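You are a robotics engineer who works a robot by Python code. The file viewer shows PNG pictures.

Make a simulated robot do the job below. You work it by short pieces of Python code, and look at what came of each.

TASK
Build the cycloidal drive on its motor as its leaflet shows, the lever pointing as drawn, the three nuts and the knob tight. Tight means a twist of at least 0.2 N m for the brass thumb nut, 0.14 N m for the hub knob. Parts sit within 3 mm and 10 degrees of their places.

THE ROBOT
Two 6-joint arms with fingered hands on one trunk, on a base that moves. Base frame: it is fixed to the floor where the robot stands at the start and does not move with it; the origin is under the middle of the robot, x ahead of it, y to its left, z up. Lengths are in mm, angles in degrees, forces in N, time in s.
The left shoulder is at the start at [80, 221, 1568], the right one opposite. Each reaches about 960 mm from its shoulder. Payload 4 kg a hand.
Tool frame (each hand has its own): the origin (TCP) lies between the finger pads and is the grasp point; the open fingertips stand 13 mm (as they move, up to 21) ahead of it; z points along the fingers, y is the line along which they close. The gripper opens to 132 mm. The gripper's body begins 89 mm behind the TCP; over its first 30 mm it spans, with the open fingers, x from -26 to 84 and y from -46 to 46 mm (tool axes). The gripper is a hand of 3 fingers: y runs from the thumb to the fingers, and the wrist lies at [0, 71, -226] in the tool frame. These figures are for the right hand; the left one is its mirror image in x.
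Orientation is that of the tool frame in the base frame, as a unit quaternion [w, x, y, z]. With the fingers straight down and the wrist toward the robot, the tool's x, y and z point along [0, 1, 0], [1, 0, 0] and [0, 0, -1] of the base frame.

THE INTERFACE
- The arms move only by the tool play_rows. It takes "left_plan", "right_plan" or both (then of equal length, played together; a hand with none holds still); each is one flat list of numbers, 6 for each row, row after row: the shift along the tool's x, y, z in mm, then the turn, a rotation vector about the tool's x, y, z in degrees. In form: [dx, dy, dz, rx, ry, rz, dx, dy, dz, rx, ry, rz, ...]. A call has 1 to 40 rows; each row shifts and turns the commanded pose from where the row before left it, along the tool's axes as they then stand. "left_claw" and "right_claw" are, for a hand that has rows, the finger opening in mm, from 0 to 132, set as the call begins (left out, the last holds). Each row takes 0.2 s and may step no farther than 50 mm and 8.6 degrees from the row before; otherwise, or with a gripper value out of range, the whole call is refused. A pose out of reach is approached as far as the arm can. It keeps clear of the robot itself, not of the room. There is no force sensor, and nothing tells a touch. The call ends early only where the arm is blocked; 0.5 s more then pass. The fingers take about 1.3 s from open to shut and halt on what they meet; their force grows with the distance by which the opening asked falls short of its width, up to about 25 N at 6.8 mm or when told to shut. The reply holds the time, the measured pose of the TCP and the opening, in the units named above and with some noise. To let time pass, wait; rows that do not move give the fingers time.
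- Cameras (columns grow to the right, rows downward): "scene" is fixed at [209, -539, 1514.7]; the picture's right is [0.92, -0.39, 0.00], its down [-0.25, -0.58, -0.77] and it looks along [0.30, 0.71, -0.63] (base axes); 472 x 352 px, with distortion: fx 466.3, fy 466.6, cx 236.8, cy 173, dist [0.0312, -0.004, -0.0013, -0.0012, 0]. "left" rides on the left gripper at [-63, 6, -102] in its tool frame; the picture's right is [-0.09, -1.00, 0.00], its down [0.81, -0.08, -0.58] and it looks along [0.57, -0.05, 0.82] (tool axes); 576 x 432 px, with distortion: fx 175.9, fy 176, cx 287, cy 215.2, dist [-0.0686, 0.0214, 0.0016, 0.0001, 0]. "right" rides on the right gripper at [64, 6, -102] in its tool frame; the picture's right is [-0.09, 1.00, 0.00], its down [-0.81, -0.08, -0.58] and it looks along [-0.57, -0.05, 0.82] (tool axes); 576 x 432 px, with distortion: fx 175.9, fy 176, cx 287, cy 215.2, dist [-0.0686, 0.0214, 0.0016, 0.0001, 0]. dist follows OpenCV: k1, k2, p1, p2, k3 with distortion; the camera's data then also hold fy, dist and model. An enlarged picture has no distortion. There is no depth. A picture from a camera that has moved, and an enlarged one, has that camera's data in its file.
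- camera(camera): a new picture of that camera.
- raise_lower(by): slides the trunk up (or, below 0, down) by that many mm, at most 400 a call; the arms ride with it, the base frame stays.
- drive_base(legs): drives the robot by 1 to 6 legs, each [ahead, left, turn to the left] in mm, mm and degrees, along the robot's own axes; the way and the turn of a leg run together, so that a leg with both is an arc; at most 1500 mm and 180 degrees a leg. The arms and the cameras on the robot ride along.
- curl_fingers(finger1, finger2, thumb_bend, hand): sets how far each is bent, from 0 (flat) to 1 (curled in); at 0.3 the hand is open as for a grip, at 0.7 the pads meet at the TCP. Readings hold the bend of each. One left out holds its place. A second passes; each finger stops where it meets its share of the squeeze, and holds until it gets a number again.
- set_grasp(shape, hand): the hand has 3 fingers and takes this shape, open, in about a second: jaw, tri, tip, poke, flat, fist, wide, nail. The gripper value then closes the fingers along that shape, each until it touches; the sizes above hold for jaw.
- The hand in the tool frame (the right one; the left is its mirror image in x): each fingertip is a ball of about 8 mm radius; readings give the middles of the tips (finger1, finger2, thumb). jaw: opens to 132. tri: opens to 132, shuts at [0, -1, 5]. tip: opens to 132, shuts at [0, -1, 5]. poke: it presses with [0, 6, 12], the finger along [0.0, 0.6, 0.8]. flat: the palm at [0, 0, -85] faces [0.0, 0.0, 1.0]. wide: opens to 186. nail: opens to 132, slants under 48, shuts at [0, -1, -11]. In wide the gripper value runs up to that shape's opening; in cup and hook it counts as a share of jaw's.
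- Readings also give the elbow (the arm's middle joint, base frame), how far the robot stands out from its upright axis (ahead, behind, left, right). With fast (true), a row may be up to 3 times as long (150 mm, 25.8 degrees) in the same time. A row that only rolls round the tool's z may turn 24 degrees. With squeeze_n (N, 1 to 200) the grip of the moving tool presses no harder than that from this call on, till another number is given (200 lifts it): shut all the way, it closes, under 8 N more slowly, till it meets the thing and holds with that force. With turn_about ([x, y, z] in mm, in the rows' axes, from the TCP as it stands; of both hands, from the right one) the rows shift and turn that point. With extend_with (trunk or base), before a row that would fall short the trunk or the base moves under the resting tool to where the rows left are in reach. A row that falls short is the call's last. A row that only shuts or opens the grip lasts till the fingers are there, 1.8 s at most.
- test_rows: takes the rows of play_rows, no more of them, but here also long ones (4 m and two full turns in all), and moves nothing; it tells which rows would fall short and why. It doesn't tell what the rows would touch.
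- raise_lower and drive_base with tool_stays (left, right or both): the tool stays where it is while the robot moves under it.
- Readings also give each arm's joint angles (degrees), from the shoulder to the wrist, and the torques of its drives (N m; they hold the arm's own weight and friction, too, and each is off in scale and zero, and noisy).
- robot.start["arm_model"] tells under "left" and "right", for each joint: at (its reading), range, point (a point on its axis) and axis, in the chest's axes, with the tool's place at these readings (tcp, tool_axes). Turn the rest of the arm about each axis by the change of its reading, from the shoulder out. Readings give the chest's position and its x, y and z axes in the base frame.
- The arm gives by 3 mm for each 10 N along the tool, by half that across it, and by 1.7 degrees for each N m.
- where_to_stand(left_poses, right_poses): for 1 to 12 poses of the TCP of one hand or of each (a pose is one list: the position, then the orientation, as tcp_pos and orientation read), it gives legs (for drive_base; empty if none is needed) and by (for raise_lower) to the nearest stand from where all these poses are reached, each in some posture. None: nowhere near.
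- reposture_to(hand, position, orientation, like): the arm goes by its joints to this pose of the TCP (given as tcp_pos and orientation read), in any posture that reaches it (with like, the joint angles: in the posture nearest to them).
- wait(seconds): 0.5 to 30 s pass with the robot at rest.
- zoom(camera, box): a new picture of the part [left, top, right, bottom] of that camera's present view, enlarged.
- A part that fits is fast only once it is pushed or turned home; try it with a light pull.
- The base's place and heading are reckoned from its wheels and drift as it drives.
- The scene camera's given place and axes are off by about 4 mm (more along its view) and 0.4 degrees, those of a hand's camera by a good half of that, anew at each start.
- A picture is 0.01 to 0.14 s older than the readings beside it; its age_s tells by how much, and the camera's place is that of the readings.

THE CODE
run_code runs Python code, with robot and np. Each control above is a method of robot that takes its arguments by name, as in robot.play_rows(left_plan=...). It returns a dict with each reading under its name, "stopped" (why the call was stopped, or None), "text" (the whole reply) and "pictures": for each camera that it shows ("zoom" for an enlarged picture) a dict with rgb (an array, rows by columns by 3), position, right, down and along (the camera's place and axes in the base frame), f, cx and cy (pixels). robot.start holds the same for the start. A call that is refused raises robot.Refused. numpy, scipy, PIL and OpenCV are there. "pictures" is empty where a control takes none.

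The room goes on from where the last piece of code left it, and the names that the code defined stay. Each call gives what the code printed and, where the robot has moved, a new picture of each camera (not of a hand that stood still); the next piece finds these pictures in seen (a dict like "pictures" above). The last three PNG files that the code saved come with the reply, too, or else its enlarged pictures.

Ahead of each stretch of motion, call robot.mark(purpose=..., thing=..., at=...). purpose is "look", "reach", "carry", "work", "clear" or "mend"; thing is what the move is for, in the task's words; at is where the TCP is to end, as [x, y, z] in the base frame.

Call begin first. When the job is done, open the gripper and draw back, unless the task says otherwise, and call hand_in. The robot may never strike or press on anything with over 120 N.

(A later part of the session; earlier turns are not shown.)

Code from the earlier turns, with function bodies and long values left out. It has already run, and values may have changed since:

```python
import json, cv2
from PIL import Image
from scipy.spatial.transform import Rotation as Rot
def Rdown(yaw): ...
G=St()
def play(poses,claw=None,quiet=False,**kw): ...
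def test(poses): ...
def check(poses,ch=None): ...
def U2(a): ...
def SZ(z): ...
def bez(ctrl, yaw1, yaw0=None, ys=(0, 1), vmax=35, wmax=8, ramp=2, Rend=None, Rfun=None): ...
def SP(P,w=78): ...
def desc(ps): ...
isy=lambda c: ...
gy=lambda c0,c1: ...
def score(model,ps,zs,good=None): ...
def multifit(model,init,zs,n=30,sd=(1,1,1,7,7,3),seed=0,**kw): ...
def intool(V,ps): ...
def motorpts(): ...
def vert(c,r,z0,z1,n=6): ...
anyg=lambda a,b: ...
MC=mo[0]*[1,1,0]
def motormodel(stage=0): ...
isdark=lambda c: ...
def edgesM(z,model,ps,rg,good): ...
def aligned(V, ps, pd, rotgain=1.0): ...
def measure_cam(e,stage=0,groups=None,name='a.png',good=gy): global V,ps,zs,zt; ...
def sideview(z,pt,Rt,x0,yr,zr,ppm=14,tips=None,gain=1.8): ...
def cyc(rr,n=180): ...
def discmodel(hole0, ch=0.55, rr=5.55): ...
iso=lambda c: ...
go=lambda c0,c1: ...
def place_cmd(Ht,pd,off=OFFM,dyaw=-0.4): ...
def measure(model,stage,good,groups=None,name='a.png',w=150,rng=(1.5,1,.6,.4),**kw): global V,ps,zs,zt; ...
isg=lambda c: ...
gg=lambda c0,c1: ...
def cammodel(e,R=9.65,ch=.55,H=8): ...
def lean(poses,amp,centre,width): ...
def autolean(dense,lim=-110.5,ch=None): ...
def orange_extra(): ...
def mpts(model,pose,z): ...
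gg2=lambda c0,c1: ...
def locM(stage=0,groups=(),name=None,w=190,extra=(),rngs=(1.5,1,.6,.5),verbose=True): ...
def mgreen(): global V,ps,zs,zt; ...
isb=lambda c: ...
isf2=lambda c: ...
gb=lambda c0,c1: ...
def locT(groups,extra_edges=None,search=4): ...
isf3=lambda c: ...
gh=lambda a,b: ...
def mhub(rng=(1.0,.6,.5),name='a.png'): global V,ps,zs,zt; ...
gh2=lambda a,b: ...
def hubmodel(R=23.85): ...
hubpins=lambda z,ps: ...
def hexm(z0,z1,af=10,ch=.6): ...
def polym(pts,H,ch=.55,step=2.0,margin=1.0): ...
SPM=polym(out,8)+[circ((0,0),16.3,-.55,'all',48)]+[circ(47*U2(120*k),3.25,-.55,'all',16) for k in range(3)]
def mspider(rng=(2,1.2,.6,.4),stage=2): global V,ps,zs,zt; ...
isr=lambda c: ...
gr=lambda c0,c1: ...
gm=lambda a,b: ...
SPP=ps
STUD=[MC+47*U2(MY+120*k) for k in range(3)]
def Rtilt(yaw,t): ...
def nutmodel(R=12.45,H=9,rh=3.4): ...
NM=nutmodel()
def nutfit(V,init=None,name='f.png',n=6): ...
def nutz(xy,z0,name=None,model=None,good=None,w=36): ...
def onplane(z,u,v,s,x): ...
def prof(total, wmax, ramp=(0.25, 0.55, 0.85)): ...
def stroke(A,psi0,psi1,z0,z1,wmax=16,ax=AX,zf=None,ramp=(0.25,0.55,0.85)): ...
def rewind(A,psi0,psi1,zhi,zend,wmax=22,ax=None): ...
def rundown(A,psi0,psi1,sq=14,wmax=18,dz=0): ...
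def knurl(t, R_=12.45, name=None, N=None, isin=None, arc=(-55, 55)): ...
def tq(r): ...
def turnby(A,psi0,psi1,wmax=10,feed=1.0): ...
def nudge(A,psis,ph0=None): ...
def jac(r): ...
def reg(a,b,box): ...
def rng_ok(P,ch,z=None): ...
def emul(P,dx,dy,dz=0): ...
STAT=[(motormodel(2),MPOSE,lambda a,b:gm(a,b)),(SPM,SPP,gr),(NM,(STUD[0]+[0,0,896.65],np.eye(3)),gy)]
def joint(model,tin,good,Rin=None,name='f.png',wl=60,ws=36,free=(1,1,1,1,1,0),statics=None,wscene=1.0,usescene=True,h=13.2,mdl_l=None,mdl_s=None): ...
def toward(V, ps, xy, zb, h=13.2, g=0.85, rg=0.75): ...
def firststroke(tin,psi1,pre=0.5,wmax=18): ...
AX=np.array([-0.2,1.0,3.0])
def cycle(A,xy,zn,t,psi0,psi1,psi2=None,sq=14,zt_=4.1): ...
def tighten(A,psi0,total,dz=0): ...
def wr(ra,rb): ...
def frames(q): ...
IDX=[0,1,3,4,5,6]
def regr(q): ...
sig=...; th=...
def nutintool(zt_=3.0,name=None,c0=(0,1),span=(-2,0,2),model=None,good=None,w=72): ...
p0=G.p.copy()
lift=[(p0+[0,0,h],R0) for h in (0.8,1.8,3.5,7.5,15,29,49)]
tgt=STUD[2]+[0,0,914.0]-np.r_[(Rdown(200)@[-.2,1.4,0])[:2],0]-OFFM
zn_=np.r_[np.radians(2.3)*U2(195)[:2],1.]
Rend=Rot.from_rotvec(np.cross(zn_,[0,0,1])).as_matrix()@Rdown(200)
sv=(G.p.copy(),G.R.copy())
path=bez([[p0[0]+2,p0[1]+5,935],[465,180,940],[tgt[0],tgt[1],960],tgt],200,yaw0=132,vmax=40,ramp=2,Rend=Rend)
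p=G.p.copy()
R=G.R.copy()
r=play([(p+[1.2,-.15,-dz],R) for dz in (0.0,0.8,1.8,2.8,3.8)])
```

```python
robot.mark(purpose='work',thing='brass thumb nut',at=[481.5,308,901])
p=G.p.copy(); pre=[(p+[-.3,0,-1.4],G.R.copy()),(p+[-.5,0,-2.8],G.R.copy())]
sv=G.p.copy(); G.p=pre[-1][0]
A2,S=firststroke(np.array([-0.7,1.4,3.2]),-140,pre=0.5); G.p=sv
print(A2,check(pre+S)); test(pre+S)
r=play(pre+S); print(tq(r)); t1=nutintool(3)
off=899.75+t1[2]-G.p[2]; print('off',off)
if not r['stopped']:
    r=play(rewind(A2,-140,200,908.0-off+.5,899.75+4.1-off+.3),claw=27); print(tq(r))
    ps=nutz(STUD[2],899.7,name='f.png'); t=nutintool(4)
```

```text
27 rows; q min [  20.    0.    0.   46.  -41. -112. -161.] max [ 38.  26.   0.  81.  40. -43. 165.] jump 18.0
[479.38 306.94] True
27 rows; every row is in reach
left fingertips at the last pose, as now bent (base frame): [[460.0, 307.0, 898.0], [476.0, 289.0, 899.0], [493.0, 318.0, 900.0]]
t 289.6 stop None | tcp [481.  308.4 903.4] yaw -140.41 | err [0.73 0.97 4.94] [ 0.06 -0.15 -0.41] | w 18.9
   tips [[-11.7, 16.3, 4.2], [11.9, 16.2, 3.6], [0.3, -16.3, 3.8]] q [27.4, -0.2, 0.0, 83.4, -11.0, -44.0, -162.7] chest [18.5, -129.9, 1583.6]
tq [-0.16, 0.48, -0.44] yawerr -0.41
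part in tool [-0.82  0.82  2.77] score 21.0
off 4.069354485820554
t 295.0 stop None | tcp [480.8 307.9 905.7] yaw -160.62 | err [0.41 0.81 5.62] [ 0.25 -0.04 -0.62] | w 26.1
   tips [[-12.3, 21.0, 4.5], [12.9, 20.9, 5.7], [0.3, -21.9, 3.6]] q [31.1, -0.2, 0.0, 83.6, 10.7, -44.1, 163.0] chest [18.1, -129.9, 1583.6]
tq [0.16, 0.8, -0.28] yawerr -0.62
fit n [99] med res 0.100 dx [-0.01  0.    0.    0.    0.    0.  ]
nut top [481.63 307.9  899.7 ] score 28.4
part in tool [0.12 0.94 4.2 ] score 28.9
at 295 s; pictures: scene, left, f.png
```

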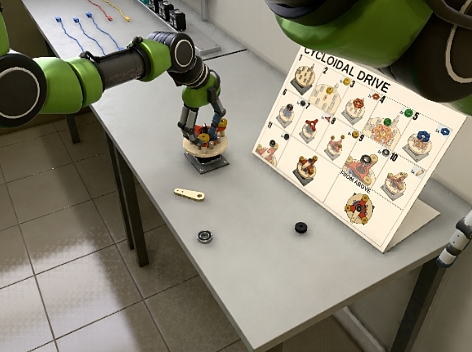

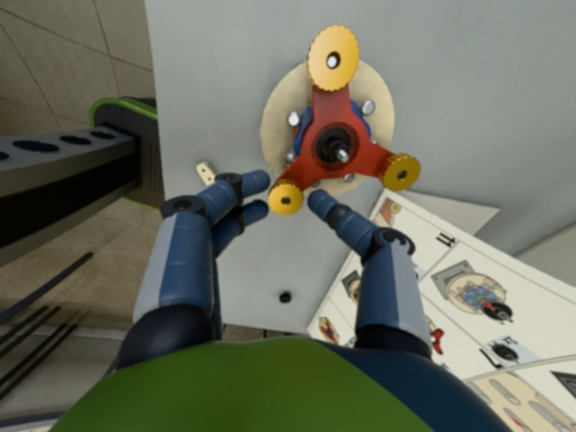

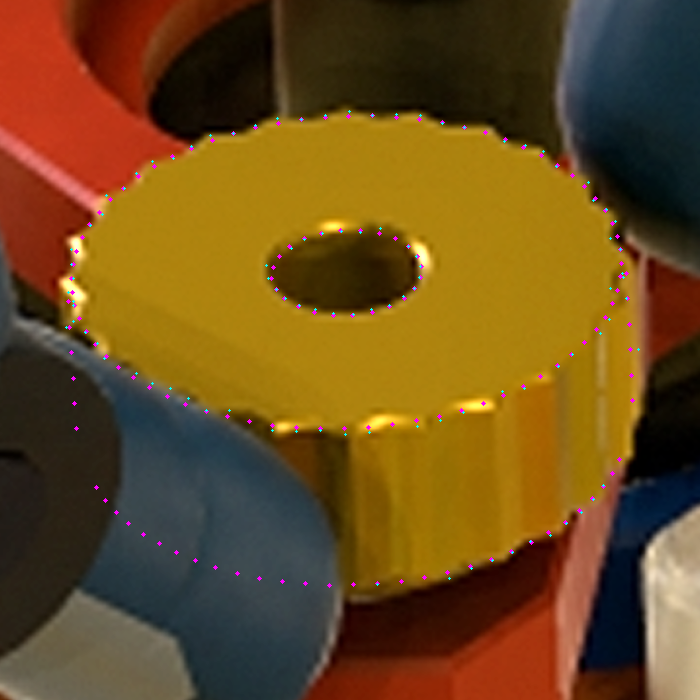

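```python
zn=899.7
for k in range(3):
    o=cycle(A2,STUD[2],zn,t,200,-140,psi2=150 if k==2 else None,zt_=4.0)
    if o is None or abs(o[0]-(zn-0.94))>0.25 or np.abs(o[1]-[0,1,4.1]).max()>2.2: print('look'); break
    zn,t=o
knurl(t,N=24)
```

```text
t 300.6 stop None | tcp [481.1 307.3 904.3] yaw -140.82 | err [ 0.83 -0.13  5.33] [ 0.46 -0.09 -0.82] | w 18.4
   tips [[-12.5, 15.7, 5.4], [12.1, 17.2, 5.1], [0.1, -15.5, 3.0]] q [27.3, -0.1, 0.0, 83.3, -11.3, -43.9, -162.9] chest [17.8, -129.7, 1583.5]
part in tool [-0.17  1.44  4.29] score 21.3
   z offset 4.1 tq [0.33, 1.55, -0.18] yawerr -0.82
t 306.1 stop None | tcp [480.7 306.8 903.6] yaw -160.46 | err [ 0.31 -0.29  5.21] [ 0.38 -0.26 -0.46] | w 27.0
   tips [[-12.3, 20.6, 6.1], [12.5, 21.9, 4.7], [0.0, -22.2, 3.6]] q [31.1, -0.3, 0.0, 83.5, 10.8, -43.8, 163.1] chest [18.0, -129.9, 1583.6]
fit n [106] med res 0.138 dx [ 0.01  0.   -0.01  0.    0.    0.  ]
nut top [481.59 307.9  898.73] score 29.2
part in tool [-0.33  0.9   4.07] score 28.7
    tq [0.2, 0.67, -0.32] yawerr -0.46
t 312.6 stop None | tcp [480.6 307.  903.2] yaw -140.57 | err [ 0.33 -0.43  5.82] [ 0.06 -0.15 -0.57] | w 17.3
   tips [[-12.1, 15.4, 5.3], [11.5, 16.5, 5.2], [0.3, -16.8, 4.1]] q [27.4, -0.2, 0.0, 83.5, -11.1, -44.0, -162.7] chest [18.7, -129.6, 1583.5]
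part in tool [-0.38  0.96  5.25] score 22.7
   z offset 5.7 tq [-0.15, 0.57, -0.35] yawerr -0.57
t 318.2 stop None | tcp [480.4 307.8 902.7] yaw -160.94 | err [0.01 0.71 6.87] [-0.04 -0.25 -0.94] | w 25.9
   tips [[-12.0, 21.3, 5.0], [12.1, 22.3, 4.9], [0.0, -22.0, 3.6]] q [31.4, -0.2, 0.0, 83.3, 11.7, -44.0, 162.2] chest [18.2, -129.7, 1583.6]
fit n [106] med res 0.111 dx [-0.02  0.    0.01  0.    0.    0.  ]
nut top [481.62 307.9  897.91] score 30.0
part in tool [0.24 0.37 4.56] score 31.7
    tq [0.17, 0.58, -0.27] yawerr -0.94
t 324.1 stop None | tcp [481.5 308.2 902.7] yaw -140.82 | err [1.23 0.77 8.26] [ 0.16 -0.2  -0.82] | w 16.7
   tips [[-11.8, 15.5, 4.7], [11.6, 15.5, 5.5], [0.3, -17.1, 4.3]] q [27.5, -0.2, 0.0, 83.1, -11.1, -43.6, -163.1] chest [17.9, -129.3, 1583.6]
part in tool [0.45 1.21 4.74] score 20.8
   z offset 7.3 tq [0.56, 0.9, -0.15] yawerr -0.82
t 329.1 stop None | tcp [479.3 306.5 902. ] yaw 149.33 | err [-0.85  0.23  8.6 ] [ 0.02 -0.26 -0.67] | w 26.1
   tips [[-12.1, 22.6, 5.9], [12.4, 21.7, 5.3], [0.0, -23.0, 5.9]] q [37.7, 5.8, 0.0, 76.1, 39.7, -69.8, 101.2] chest [18.3, -129.6, 1583.6]
fit n [115] med res 0.120 dx [-0.01  0.    0.01  0.    0.    0.  ]
nut top [481.64 307.9  897.02] score 32.3
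part in tool [-1.41  0.42  2.81] score 26.3
    tq [0.39, 0.3, -0.22] yawerr -0.67
teeth 24 amp 0.27 phase -7.34
at 329 s; pictures: scene, left, f.png
```

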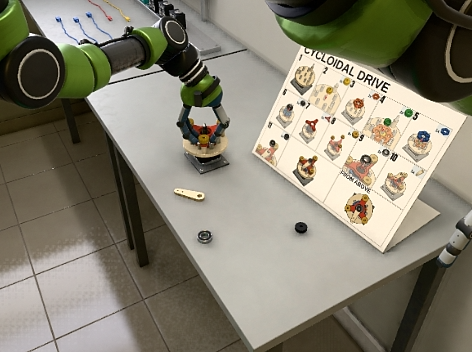

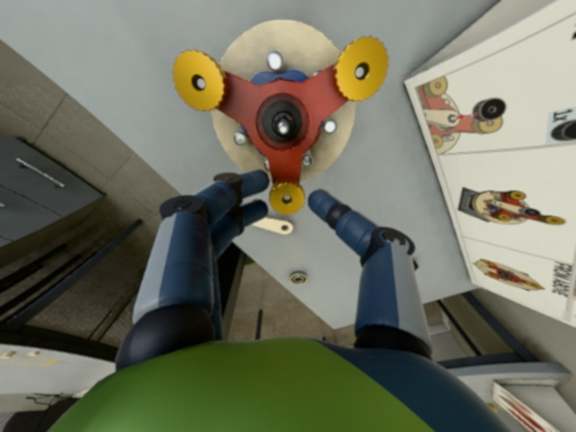

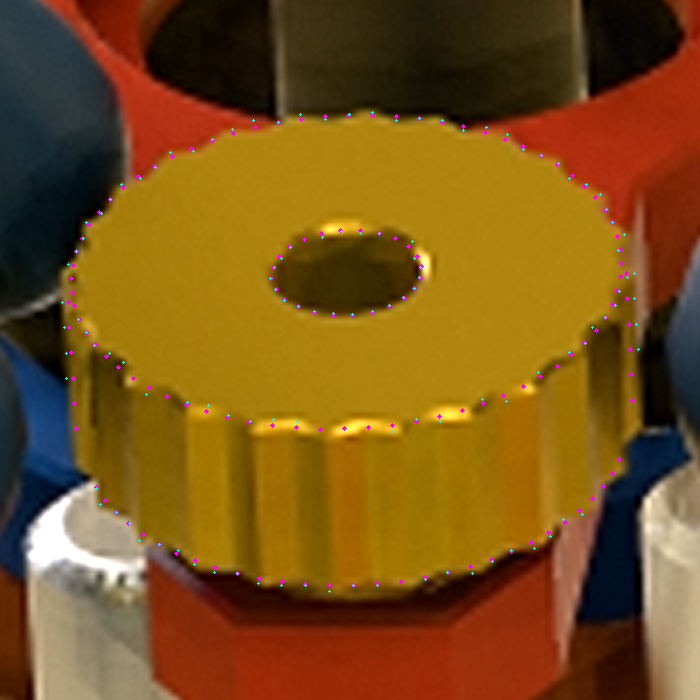

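```python
G.p=G.p+[0,0,7.0]   # book-keeping only: the arm's commanded height has crept up
V,ps=joint(NM,[-0.8,0.5,3.8],gy)
```

```text
n [70, 81, 77, 83] [127, 117] med 0.115 | tcp [481.43 307.06 901.42] tcp-cmd [1.28 0.8  1.02] rot [-0.11 -0.13 -0.88]
   p [481.47 307.72 897.17] heading -0.0 tilt 0.7 toward -178 | bottom [481.64 307.72 883.97] | in tool [-0.58  0.31  4.25]
at 329 s; pictures: f.png
```

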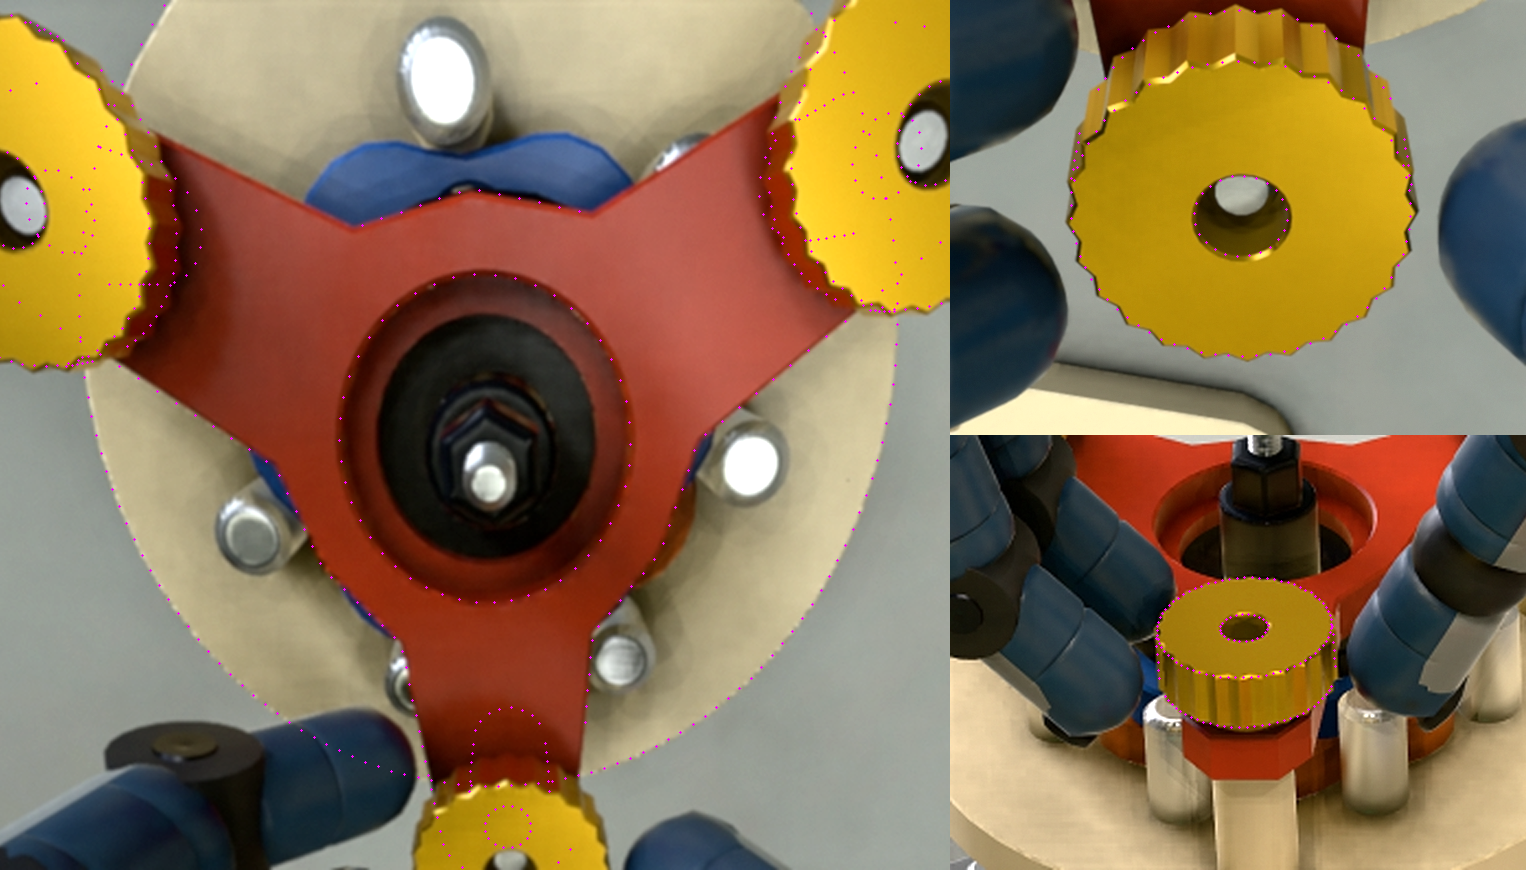

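```python
def mz(rs):
    out=[]
    for r_ in rs:
        Y,J=regr(np.array(r_['left_joint angles'])); out.append(np.array(r_['left_joint torques'])[IDX]-np.hstack([Y,np.eye(6)])@th)
    s=sig/np.sqrt(len(rs)); s=np.hypot(s,[.1,.15,.15,.03,.03,.02])
    A=np.vstack([J/s[:,None],np.diag([1/50,1/50,1/50,1/.1,1/.1,1/2])]); C=np.linalg.inv(A.T@A); w=C@A.T@np.r_[np.mean(out,0)/s,np.zeros(6)]
    print('F(tool)',(G.R.T@w[:3]).round(1),'Mz %.2f +-%.2f'%(w[5],C[5,5]**.5),'res',np.mean(out,0).round(2)); return w
ph=tighten(A2,150,168); rs=[G.last]; mz(rs)
ps=nutz(STUD[2],896.6,name='f.png')
```

```text
t 333.8 stop None | tcp [477.1 308.7 899.8] yaw -17.98 | err [-1.39  1.26 -0.43] [ 0.07 -0.09  0.02] | w 16.7
   tips [[-11.6, 13.6, 3.5], [12.3, 11.3, 3.0], [0.0, -13.9, 1.6]] q [23.4, 20.2, 0.0, 56.3, -26.3, -106.6, -42.2] chest [17.5, -127.6, 1584.2]
tq [0.94, 0.37, -0.67] yawerr 0.02
part in tool [-1.59  1.74  2.75] score 17.2
teeth 24 amp 0.28 phase -4.83
F(tool) [-1.7  5.4  0.5] Mz -0.26 +-0.09 res [-2.32  1.73  0.95  1.1   0.8  -0.38]
fit n [64] med res 0.087 dx [-0.    0.    0.01  0.    0.    0.  ]
nut top [481.53 307.9  896.69] score 17.0
at 334 s; pictures: scene, left, f.png
```

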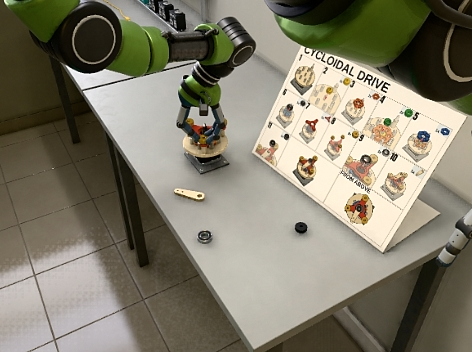

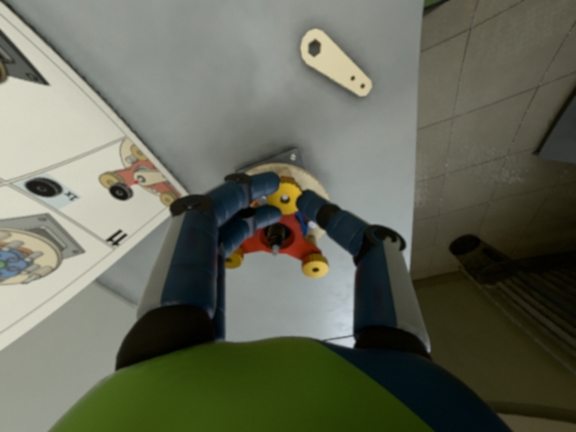

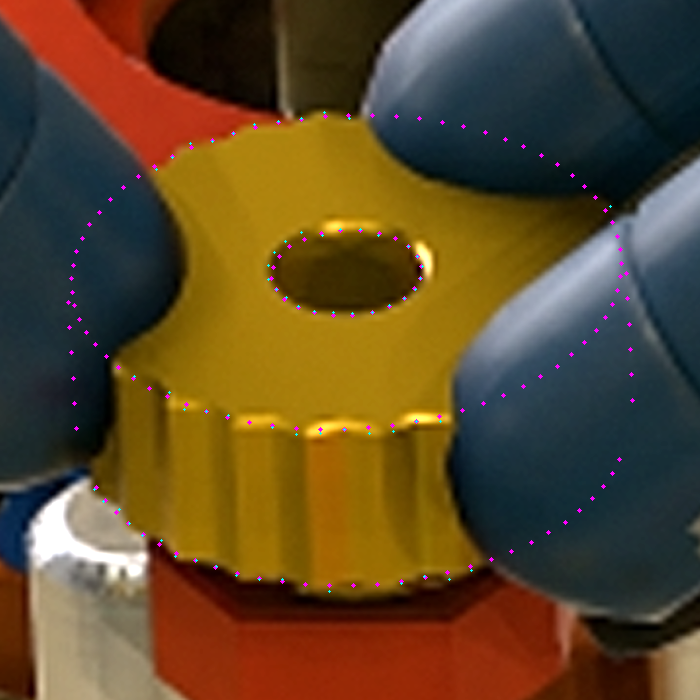

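```python
zsA=SP(STUD[2]+[0,0,892],36)
ph1=nudge(A2,(-21.5,-27,-31)); print('nut turned %.1f (mod 15) of 13'%((13+(ph1-ph))%15)); rs=[G.last]; mz(rs)
for i in range(2):
    w_=robot.wait(seconds=0.5); rs.append(w_); print(w_['t'],tq(w_),w_['left_fingertips'],w_['left_width']); mz([w_])
mz(rs); t=nutintool(4,name='g.png'); ph2=knurl(t,N=24,arc=(-50,25))
zsB=SP(STUD[2]+[0,0,892],36)
Image.fromarray(np.hstack([cv2.resize(z['rgb'][60:290,110:360],None,fx=3,fy=3,interpolation=cv2.INTER_CUBIC) for z in (zsA,zsB)])).save('zs.png')
```

```text
334.9 16.3 tq [0.7, -0.78, -0.66] yawerr -0.28 [[-12.0, 15.3, 4.3], [11.3, 10.0, 3.5], [0.0, -13.9, 1.6]] [22.2, 18.0, 0.0, 59.6, -31.9, -101.9, -53.4]
part in tool [-2.89  2.04  2.53] score 18.1
teeth 24 amp 0.10 phase 4.67
nut turned 7.5 (mod 15) of 13
F(tool) [-4.2  3.2 -3.4] Mz -0.02 +-0.09 res [-2.42  0.54  0.22  0.94 -0.44 -0.37]
335.4 tq [0.76, -0.9, -0.61] yawerr -0.33 [[-12.0, 15.3, 4.3], [11.3, 10.0, 3.5], [0.0, -13.9, 1.6]] 15.8
F(tool) [-4.8  3.2 -3.3] Mz 0.06 +-0.09 res [-2.83 -0.18  0.52  1.   -0.56 -0.32]
335.9 tq [0.77, -0.91, -0.76] yawerr -0.33 [[-12.0, 15.3, 4.3], [11.3, 10.0, 3.5], [0.0, -13.9, 1.6]] 15.8
F(tool) [-4.9  3.  -3.9] Mz -0.05 +-0.09 res [-2.38  0.2   0.53  1.01 -0.57 -0.47]
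F(tool) [-4.8  3.3 -3.5] Mz -0.01 +-0.06 res [-2.54  0.19  0.42  0.98 -0.52 -0.38]
part in tool [-2.9   1.92  2.71] score 18.1
teeth 24 amp 0.12 phase 3.81
at 336 s; pictures: scene, left, g.png, zs.png
```

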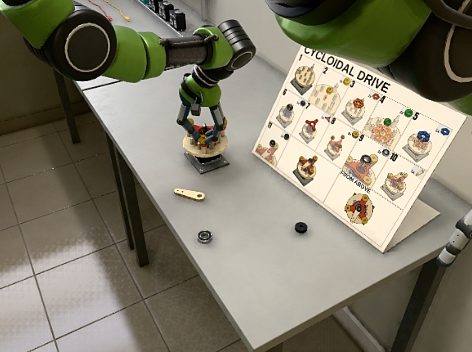

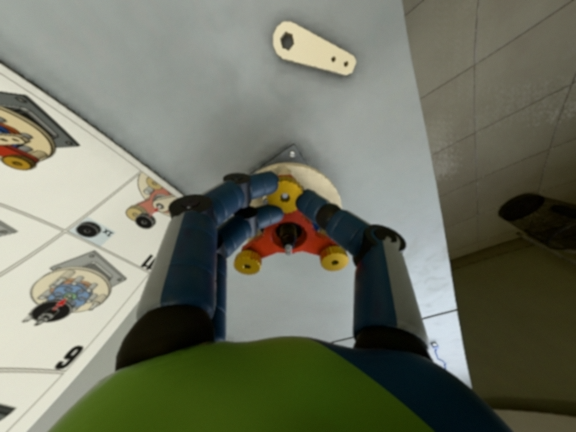

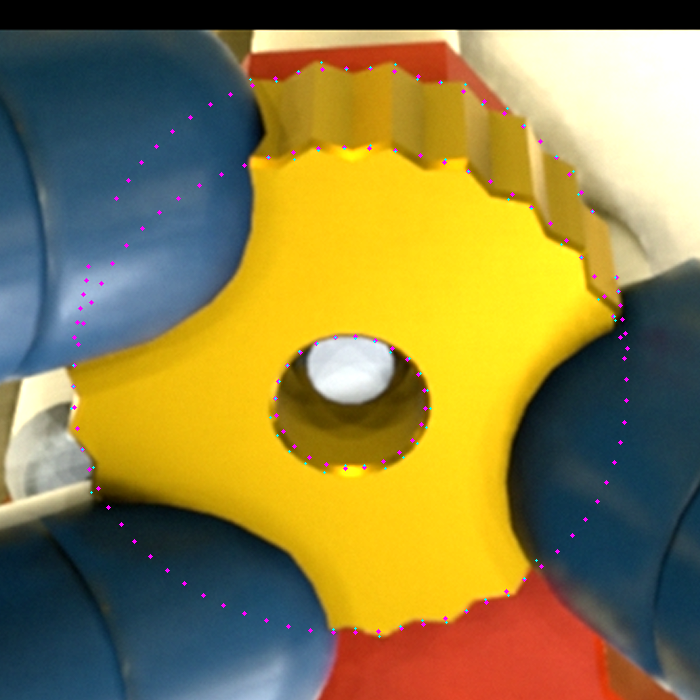

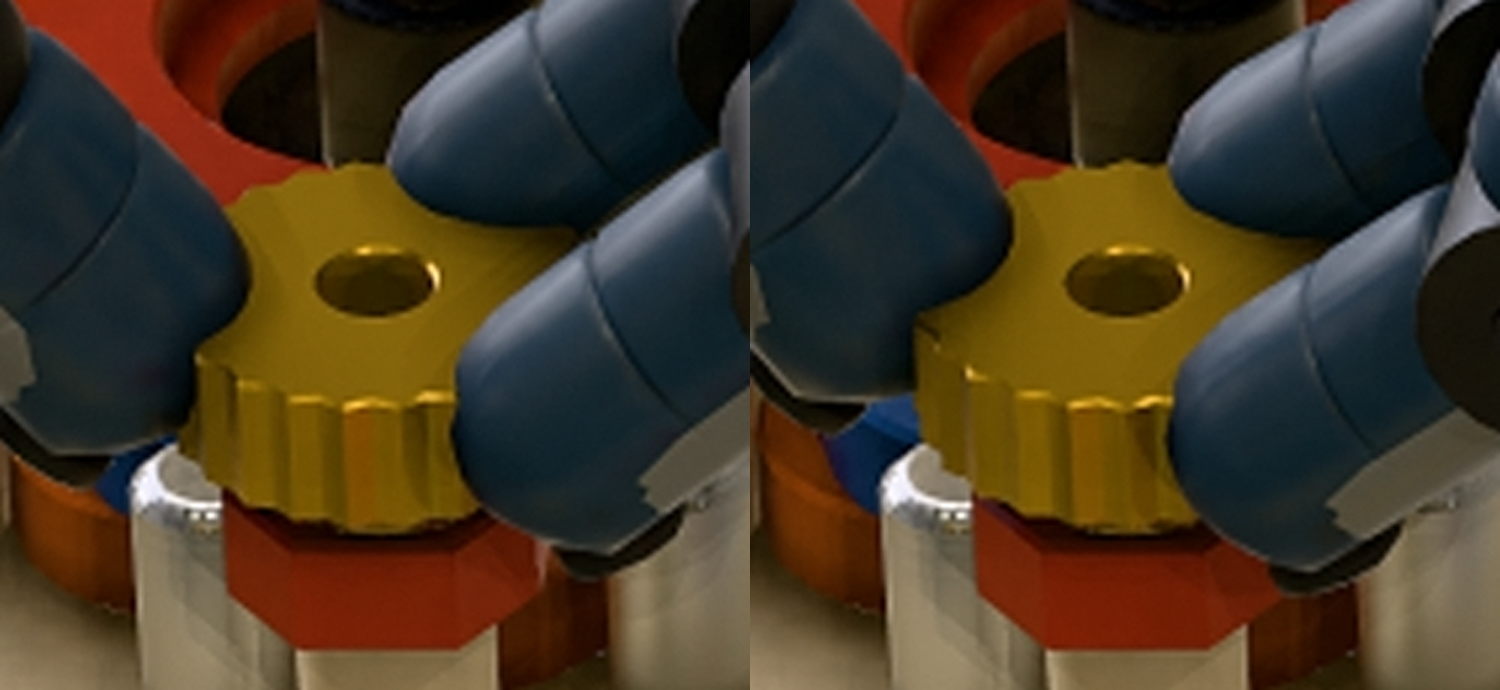

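```python
r=play([(G.p.copy(),G.R.copy())]*2,claw=28); print(tq(r)); mz([r])
t=nutintool(4,name='g.png'); ph=knurl(t,N=24)
for i in range(2): ps=nutz(STUD[2],896.6,name='f.png')
for k in (0,1): nutz(STUD[k],896.6)
```

```text
t 337.3 stop None | tcp [477.8 306.4 901.2] yaw -31.69 | err [-0.83 -1.23  0.97] [ 0.06 -0.1  -0.69] | w 28.8
   tips [[-11.7, 22.3, 5.2], [11.9, 23.7, 5.0], [0.1, -23.5, 4.3]] q [22.0, 17.9, 0.0, 59.9, -32.0, -101.9, -53.5] chest [18.5, -129.8, 1582.8]
tq [-0.45, -0.21, -0.37] yawerr -0.69
F(tool) [ 0.4  0.2 -1.9] Mz -0.19 +-0.09 res [-0.47  0.98  0.88 -0.21  0.13 -0.08]
part in tool [-0.29  0.13  3.67] score 29.3
teeth 24 amp 0.26 phase 2.87
fit n [116] med res 0.122 dx [0.   0.   0.01 0.   0.   0.  ]
nut top [481.55 307.9  896.68] score 31.3
fit n [116] med res 0.119 dx [-0.  0.  0.  0.  0.  0.]
nut top [481.54 307.9  896.68] score 31.4
fit n [32] med res 0.073 dx [-0.01  0.   -0.01  0.    0.    0.  ]
nut top [546.3  357.4  894.31] score 8.5
fit n [79] med res 0.094 dx [-0.01  0.    0.    0.    0.    0.  ]
nut top [471.29 388.62 896.65] score 19.7
at 337 s; pictures: scene, left, g.png, f.png
```

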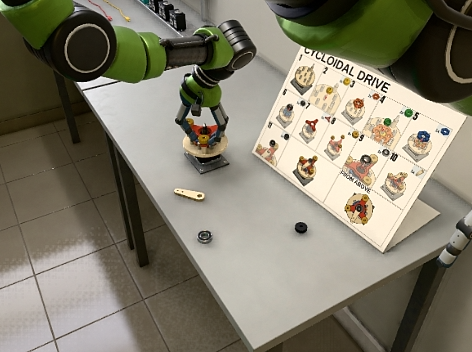

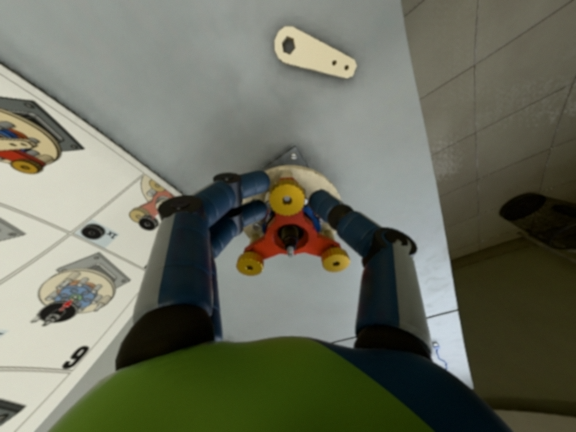

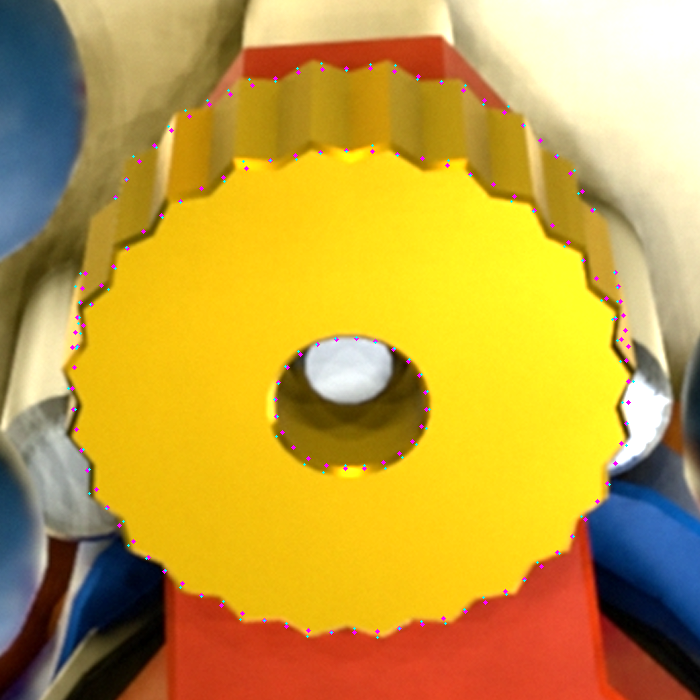

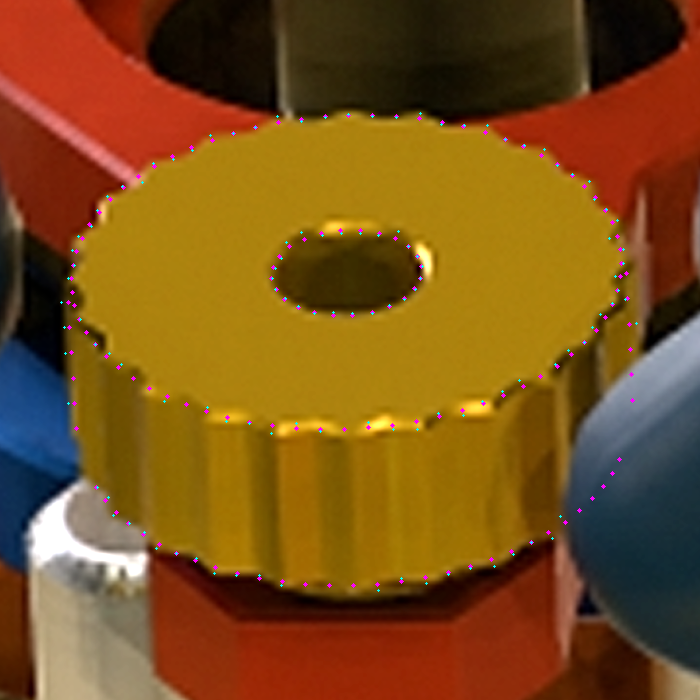

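```python
def snug(A,psi0,steps,bias,sq=200,close=True,b0=0):
    ang=psi0-np.cumsum(steps); n=len(steps)
    S=[(np.r_[A-(Rdown(a)@(AX+[b0+(bias-b0)*min(1,(i+1)/max(1,n-1)),0,0]))[:2],G.p[2]],Rdown(a)) for i,a in enumerate(ang)]
    if close: r=play([(G.p.copy(),G.R.copy())]*2+S,claw=0,squeeze_n=sq,quiet=True)
    else: r=play(S,quiet=True)
    print(r['t'],r['left_width'],tq(r),r['left_fingertips']); mz([r]); t=nutintool(3.5,name='g.png'); return t
def sknurl(xy,zt_=896.65):
    # knurl phase in the room, from the scene camera: far outline of the top face
    z=SP(np.array([xy[0],xy[1],892.]),36); v0=z['position']-np.r_[xy[:2],0]; a0=np.degrees(np.arctan2(v0[1],v0[0]))
    return z
zsA=SP(STUD[2]+[0,0,892],36)
t=snug(A2,-31,[3,5,5],3.0); ph1=knurl(t,N=24,arc=(-30,20)); print('nut turned %.1f (mod 15) of 13'%((13+(ph1-ph))%15))
zsB=SP(STUD[2]+[0,0,892],36)
Image.fromarray(np.vstack([cv2.resize(z['rgb'][90:260,110:360],None,fx=3,fy=3,interpolation=cv2.INTER_CUBIC) for z in (zsA,zsB)])).save('zs.png')
```

```text
339.4 19.5 tq [0.51, -1.33, -0.97] yawerr -0.20 [[-11.3, 16.3, 4.6], [12.1, 14.1, 4.2], [-0.1, -16.1, 2.4]]
F(tool) [-6.7  2.8 -6. ] Mz -0.15 +-0.09 res [-2.51 -1.08  0.72  0.82 -1.09 -0.68]
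part in tool [-1.21  0.81  3.53] score 21.5
teeth 24 amp 0.27 phase 6.10
nut turned 1.2 (mod 15) of 13
at 339 s; pictures: scene, left, g.png, zs.png
```

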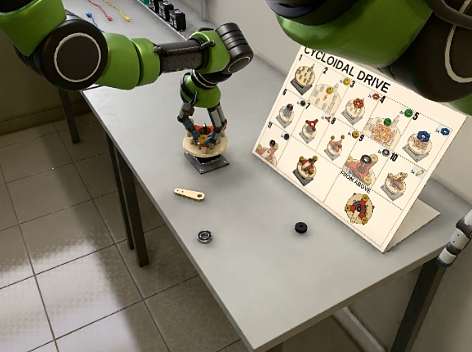

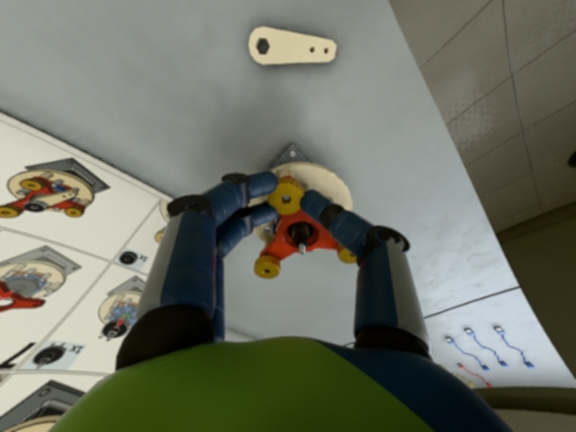

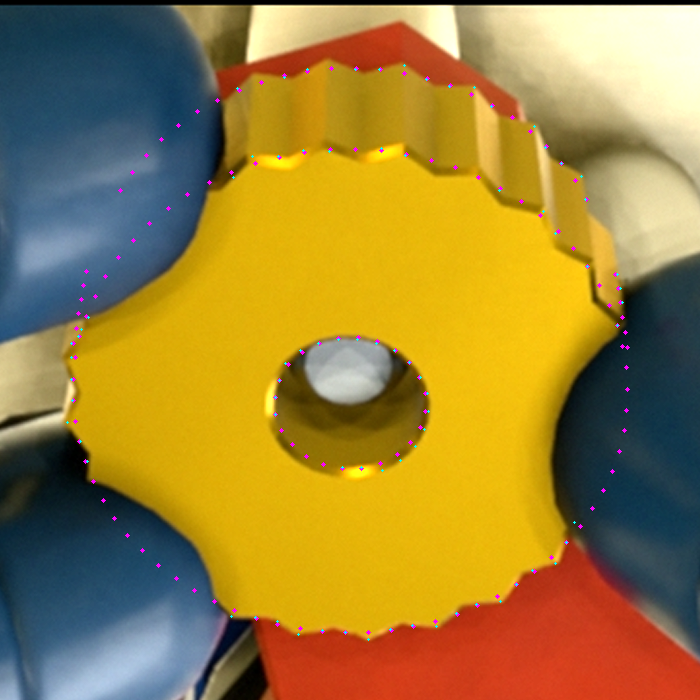

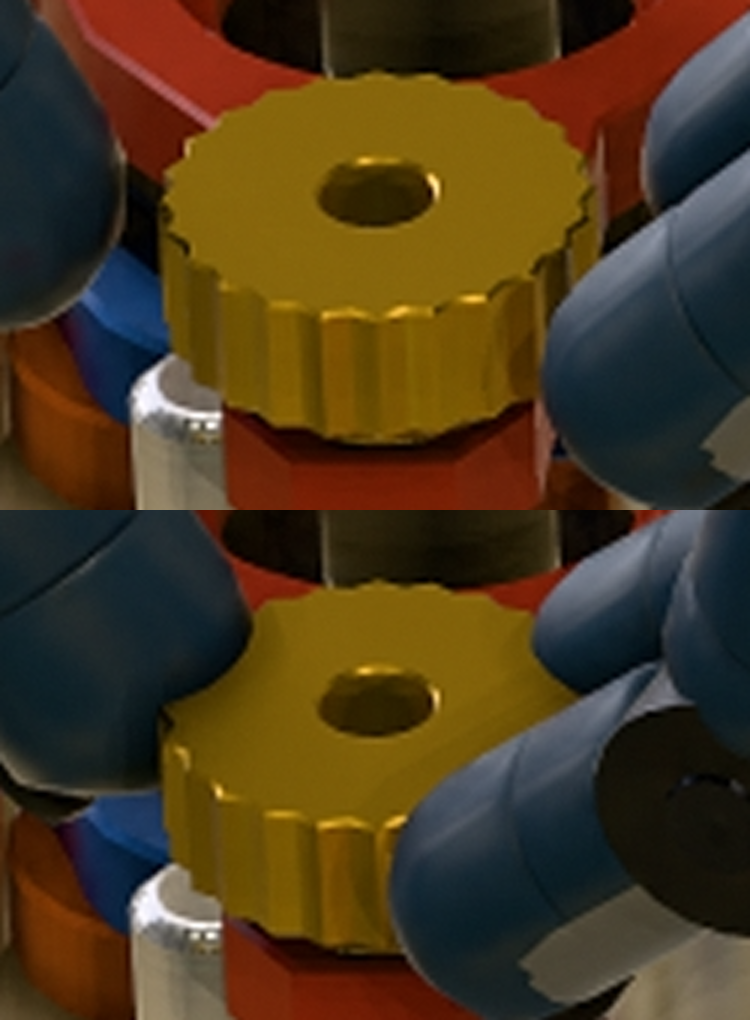

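```python
zsA=zsB; ph=ph1
t=snug(A2,-44,[4,5,4],4.5,close=False,b0=3.0); ph1=knurl(t,N=24,arc=(-30,20)); print('nut turned %.1f (mod 15) of 13'%((13+(ph1-ph))%15))
zsB=SP(STUD[2]+[0,0,892],36)
Image.fromarray(np.vstack([cv2.resize(z['rgb'][90:260,110:360],None,fx=3,fy=3,interpolation=cv2.INTER_CUBIC) for z in (zsA,zsB)])).save('zs.png')
```

```text
340.4 18.5 tq [0.07, -1.06, -0.75] yawerr -0.01 [[-11.6, 14.4, 3.7], [12.8, 16.0, 4.4], [-0.1, -16.1, 2.4]]
F(tool) [-4.9  1.6 -3. ] Mz -0.04 +-0.09 res [-0.88 -1.96 -0.02  0.43 -0.92 -0.46]
part in tool [1.3  0.78 4.07] score 19.9
teeth 24 amp 0.27 phase -6.96
nut turned 14.9 (mod 15) of 13
at 340 s; pictures: scene, left, g.png, zs.png
```

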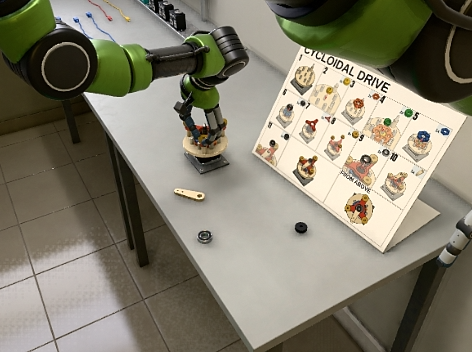

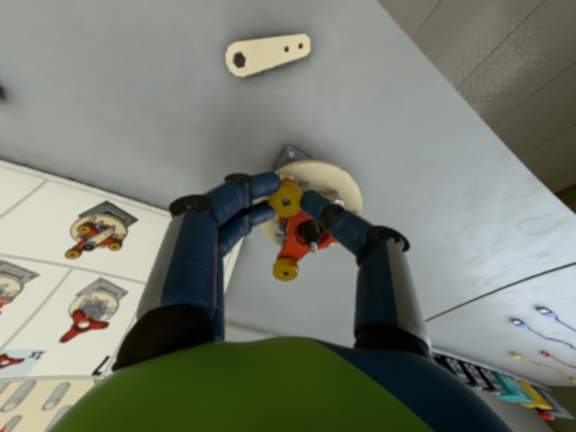

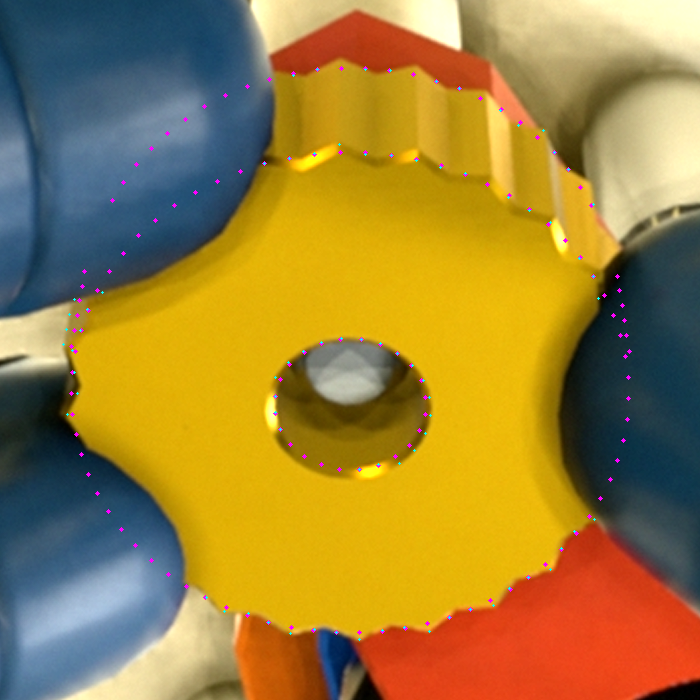

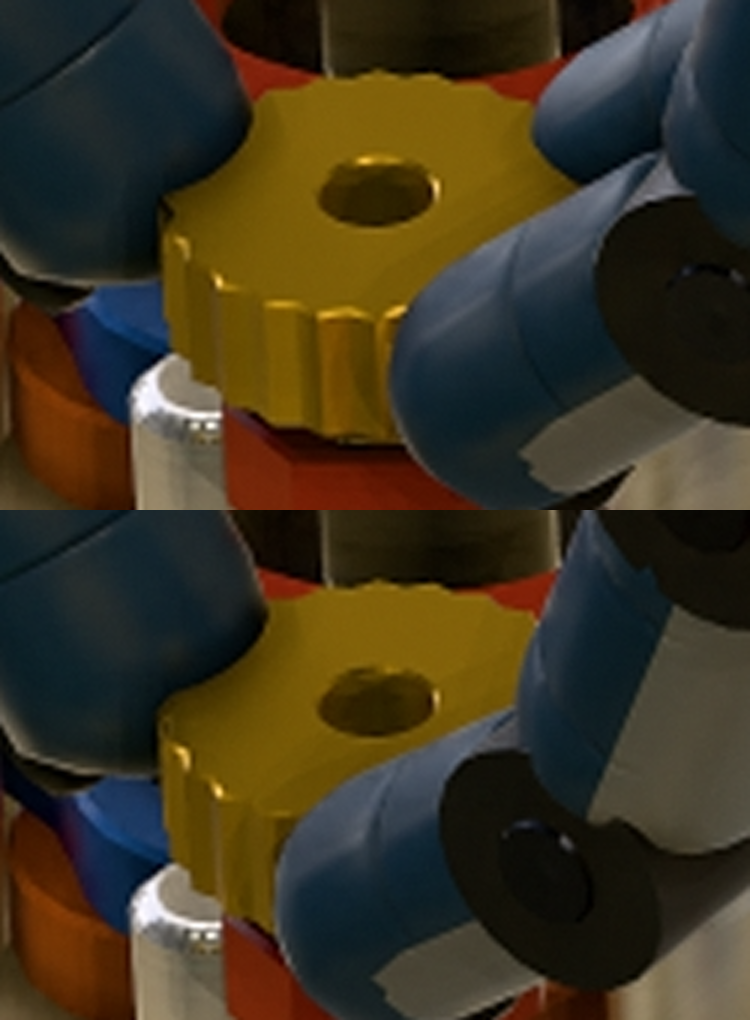

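```python
def lzoom():
    return robot.zoom(camera='left',box=[250,170,322,224])['pictures']['zoom']['rgb']
a=lzoom(); rs=[G.last]
for i in range(2):
    w_=robot.wait(seconds=0.7); rs.append(w_); b=lzoom(); print(w_['t'],tq(w_),w_['left_fingertips'],w_['left_width']); mz([w_])
    print('  hole shift px',reg(a,b,(235,215,340,305)).round(2),'(about 11.6 px per mm)')
mz(rs)
Image.fromarray(np.hstack([a,b])).save('z.png')
```

```text
341.1 tq [-0.04, -1.0, -0.74] yawerr -0.12 [[-11.6, 14.4, 3.7], [12.8, 16.0, 4.4], [-0.1, -16.1, 2.4]] 19.0
F(tool) [-4.6  1.5 -3.1] Mz -0.08 +-0.09 res [-1.18 -1.56 -0.35  0.32 -0.86 -0.45]
  hole shift px [0.1  0.29] (about 11.6 px per mm)
341.8 tq [-0.01, -0.92, -0.79] yawerr -0.12 [[-11.6, 14.4, 3.7], [12.8, 16.0, 4.4], [-0.1, -16.1, 2.4]] 18.9
F(tool) [-4.3  1.2 -2.9] Mz -0.13 +-0.09 res [-0.51 -1.44 -0.1   0.35 -0.78 -0.5 ]
  hole shift px [0.02 0.47] (about 11.6 px per mm)
F(tool) [-4.6  1.5 -3. ] Mz -0.08 +-0.06 res [-0.86 -1.65 -0.15  0.37 -0.85 -0.47]
at 342 s; pictures: scene, z.png
```

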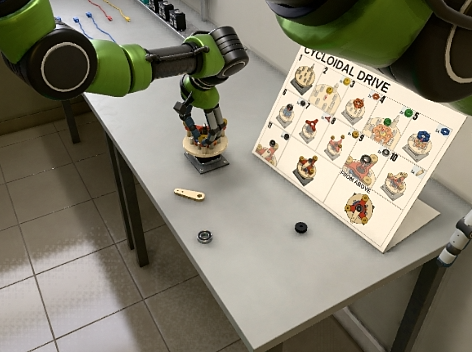

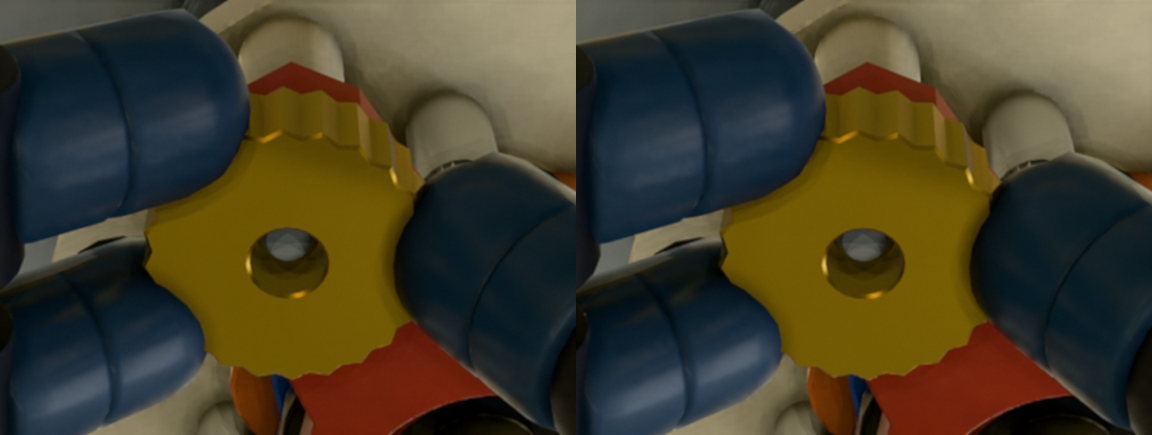

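```python
STAT.append((NM,(STUD[2]+[0,0,896.68],np.eye(3)),gy))
robot.mark(purpose='reach',thing='brass thumb nut',at=[546,357.4,899])
R=G.R.copy(); pc=np.r_[A2-(R@(AX+[1.3,0,0]))[:2],G.p[2]]
OFFM=np.array([2.2,0.6,0.5])
tgt=STUD[0]+[0,0,907]-np.r_[(Rdown(-76)@[0,0.8,0])[:2],0]-OFFM
up=[(pc,R),(pc,R),(pc+[0,0,4],R),(pc+[0,0,12],R)]
sv=G.p.copy(); G.p=up[-1][0]
path=bez([[pc[0],pc[1],945],[tgt[0],tgt[1],945],tgt],-76,yaw0=-57,vmax=18,ramp=2); G.p=sv
print(np.array([p for p,R in path]).round(0)); print(check(up+path)); test(up+path)
P,_=mpts(SPM,SPP,SP(MC+[0,0,884])); a=P[(P[:,0]>20)&(abs(P[:,2])<.1)&(P[:,1]>4)&(P[:,1]<20)]; print(a[np.argsort(a[:,0])][::3].round(1))
```

```text
[[478. 308. 917.]
 [483. 311. 926.]
 [494. 319. 933.]
 [506. 329. 936.]
 [518. 338. 935.]
 [530. 347. 931.]
 [540. 355. 921.]
 [543. 357. 912.]
 [544. 358. 906.]]
13 rows; q min [ 20.  12.   0.  51. -42. -91. -87.] max [ 23.  24.   0.  71. -39. -73. -73.] jump 5.0
True
13 rows; every row is in reach
left fingertips at the last pose, as now bent (base frame): [[537.0, 341.0, 903.0], [561.0, 344.0, 902.0], [542.0, 373.0, 904.0]]
[]
at 342 s; pictures: scene, 1030_zoom.png
```

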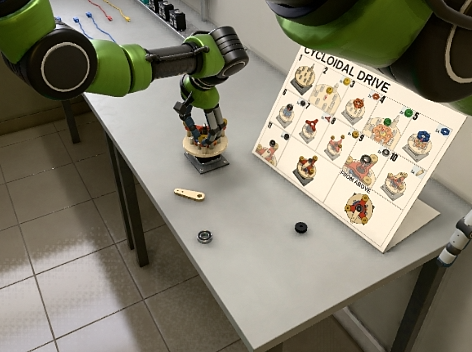

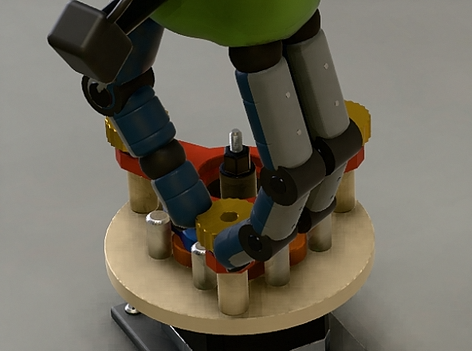

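```python
r=play(up+path,claw=32); mz([r])
V,ps=joint(NM,[0,0.8,10],gy,statics=STAT[:2]+STAT[3:])
```

```text
t 344.9 stop None | tcp [544.6 358.8 908.1] yaw -76.68 | err [0.89 1.22 1.6 ] [-0.3  -0.38 -0.67] | w 31.6
   tips [[-11.5, 22.9, 5.1], [12.1, 23.4, 5.2], [-0.2, -25.3, 3.1]] q [23.4, 22.9, 0.0, 53.7, -41.1, -72.9, -88.7] chest [18.1, -129.6, 1583.7]
F(tool) [0.3 0.6 0.1] Mz -0.17 +-0.09 res [-0.16 -0.17  0.7   0.19  0.19 -0.12]
n [101, 59, 72, 70] [87, 41] med 0.098 | tcp [546.91 359.85 907.93] tcp-cmd [3.2  2.27 1.43] rot [-0.26 -0.31 -0.72]
   p [546.21 357.78 897.34] heading -0.0 tilt 4.5 toward 81 | bottom [546.05 356.76 884.18] | in tool [-1.2   1.8  10.59]
at 345 s; pictures: scene, left, f.png
```

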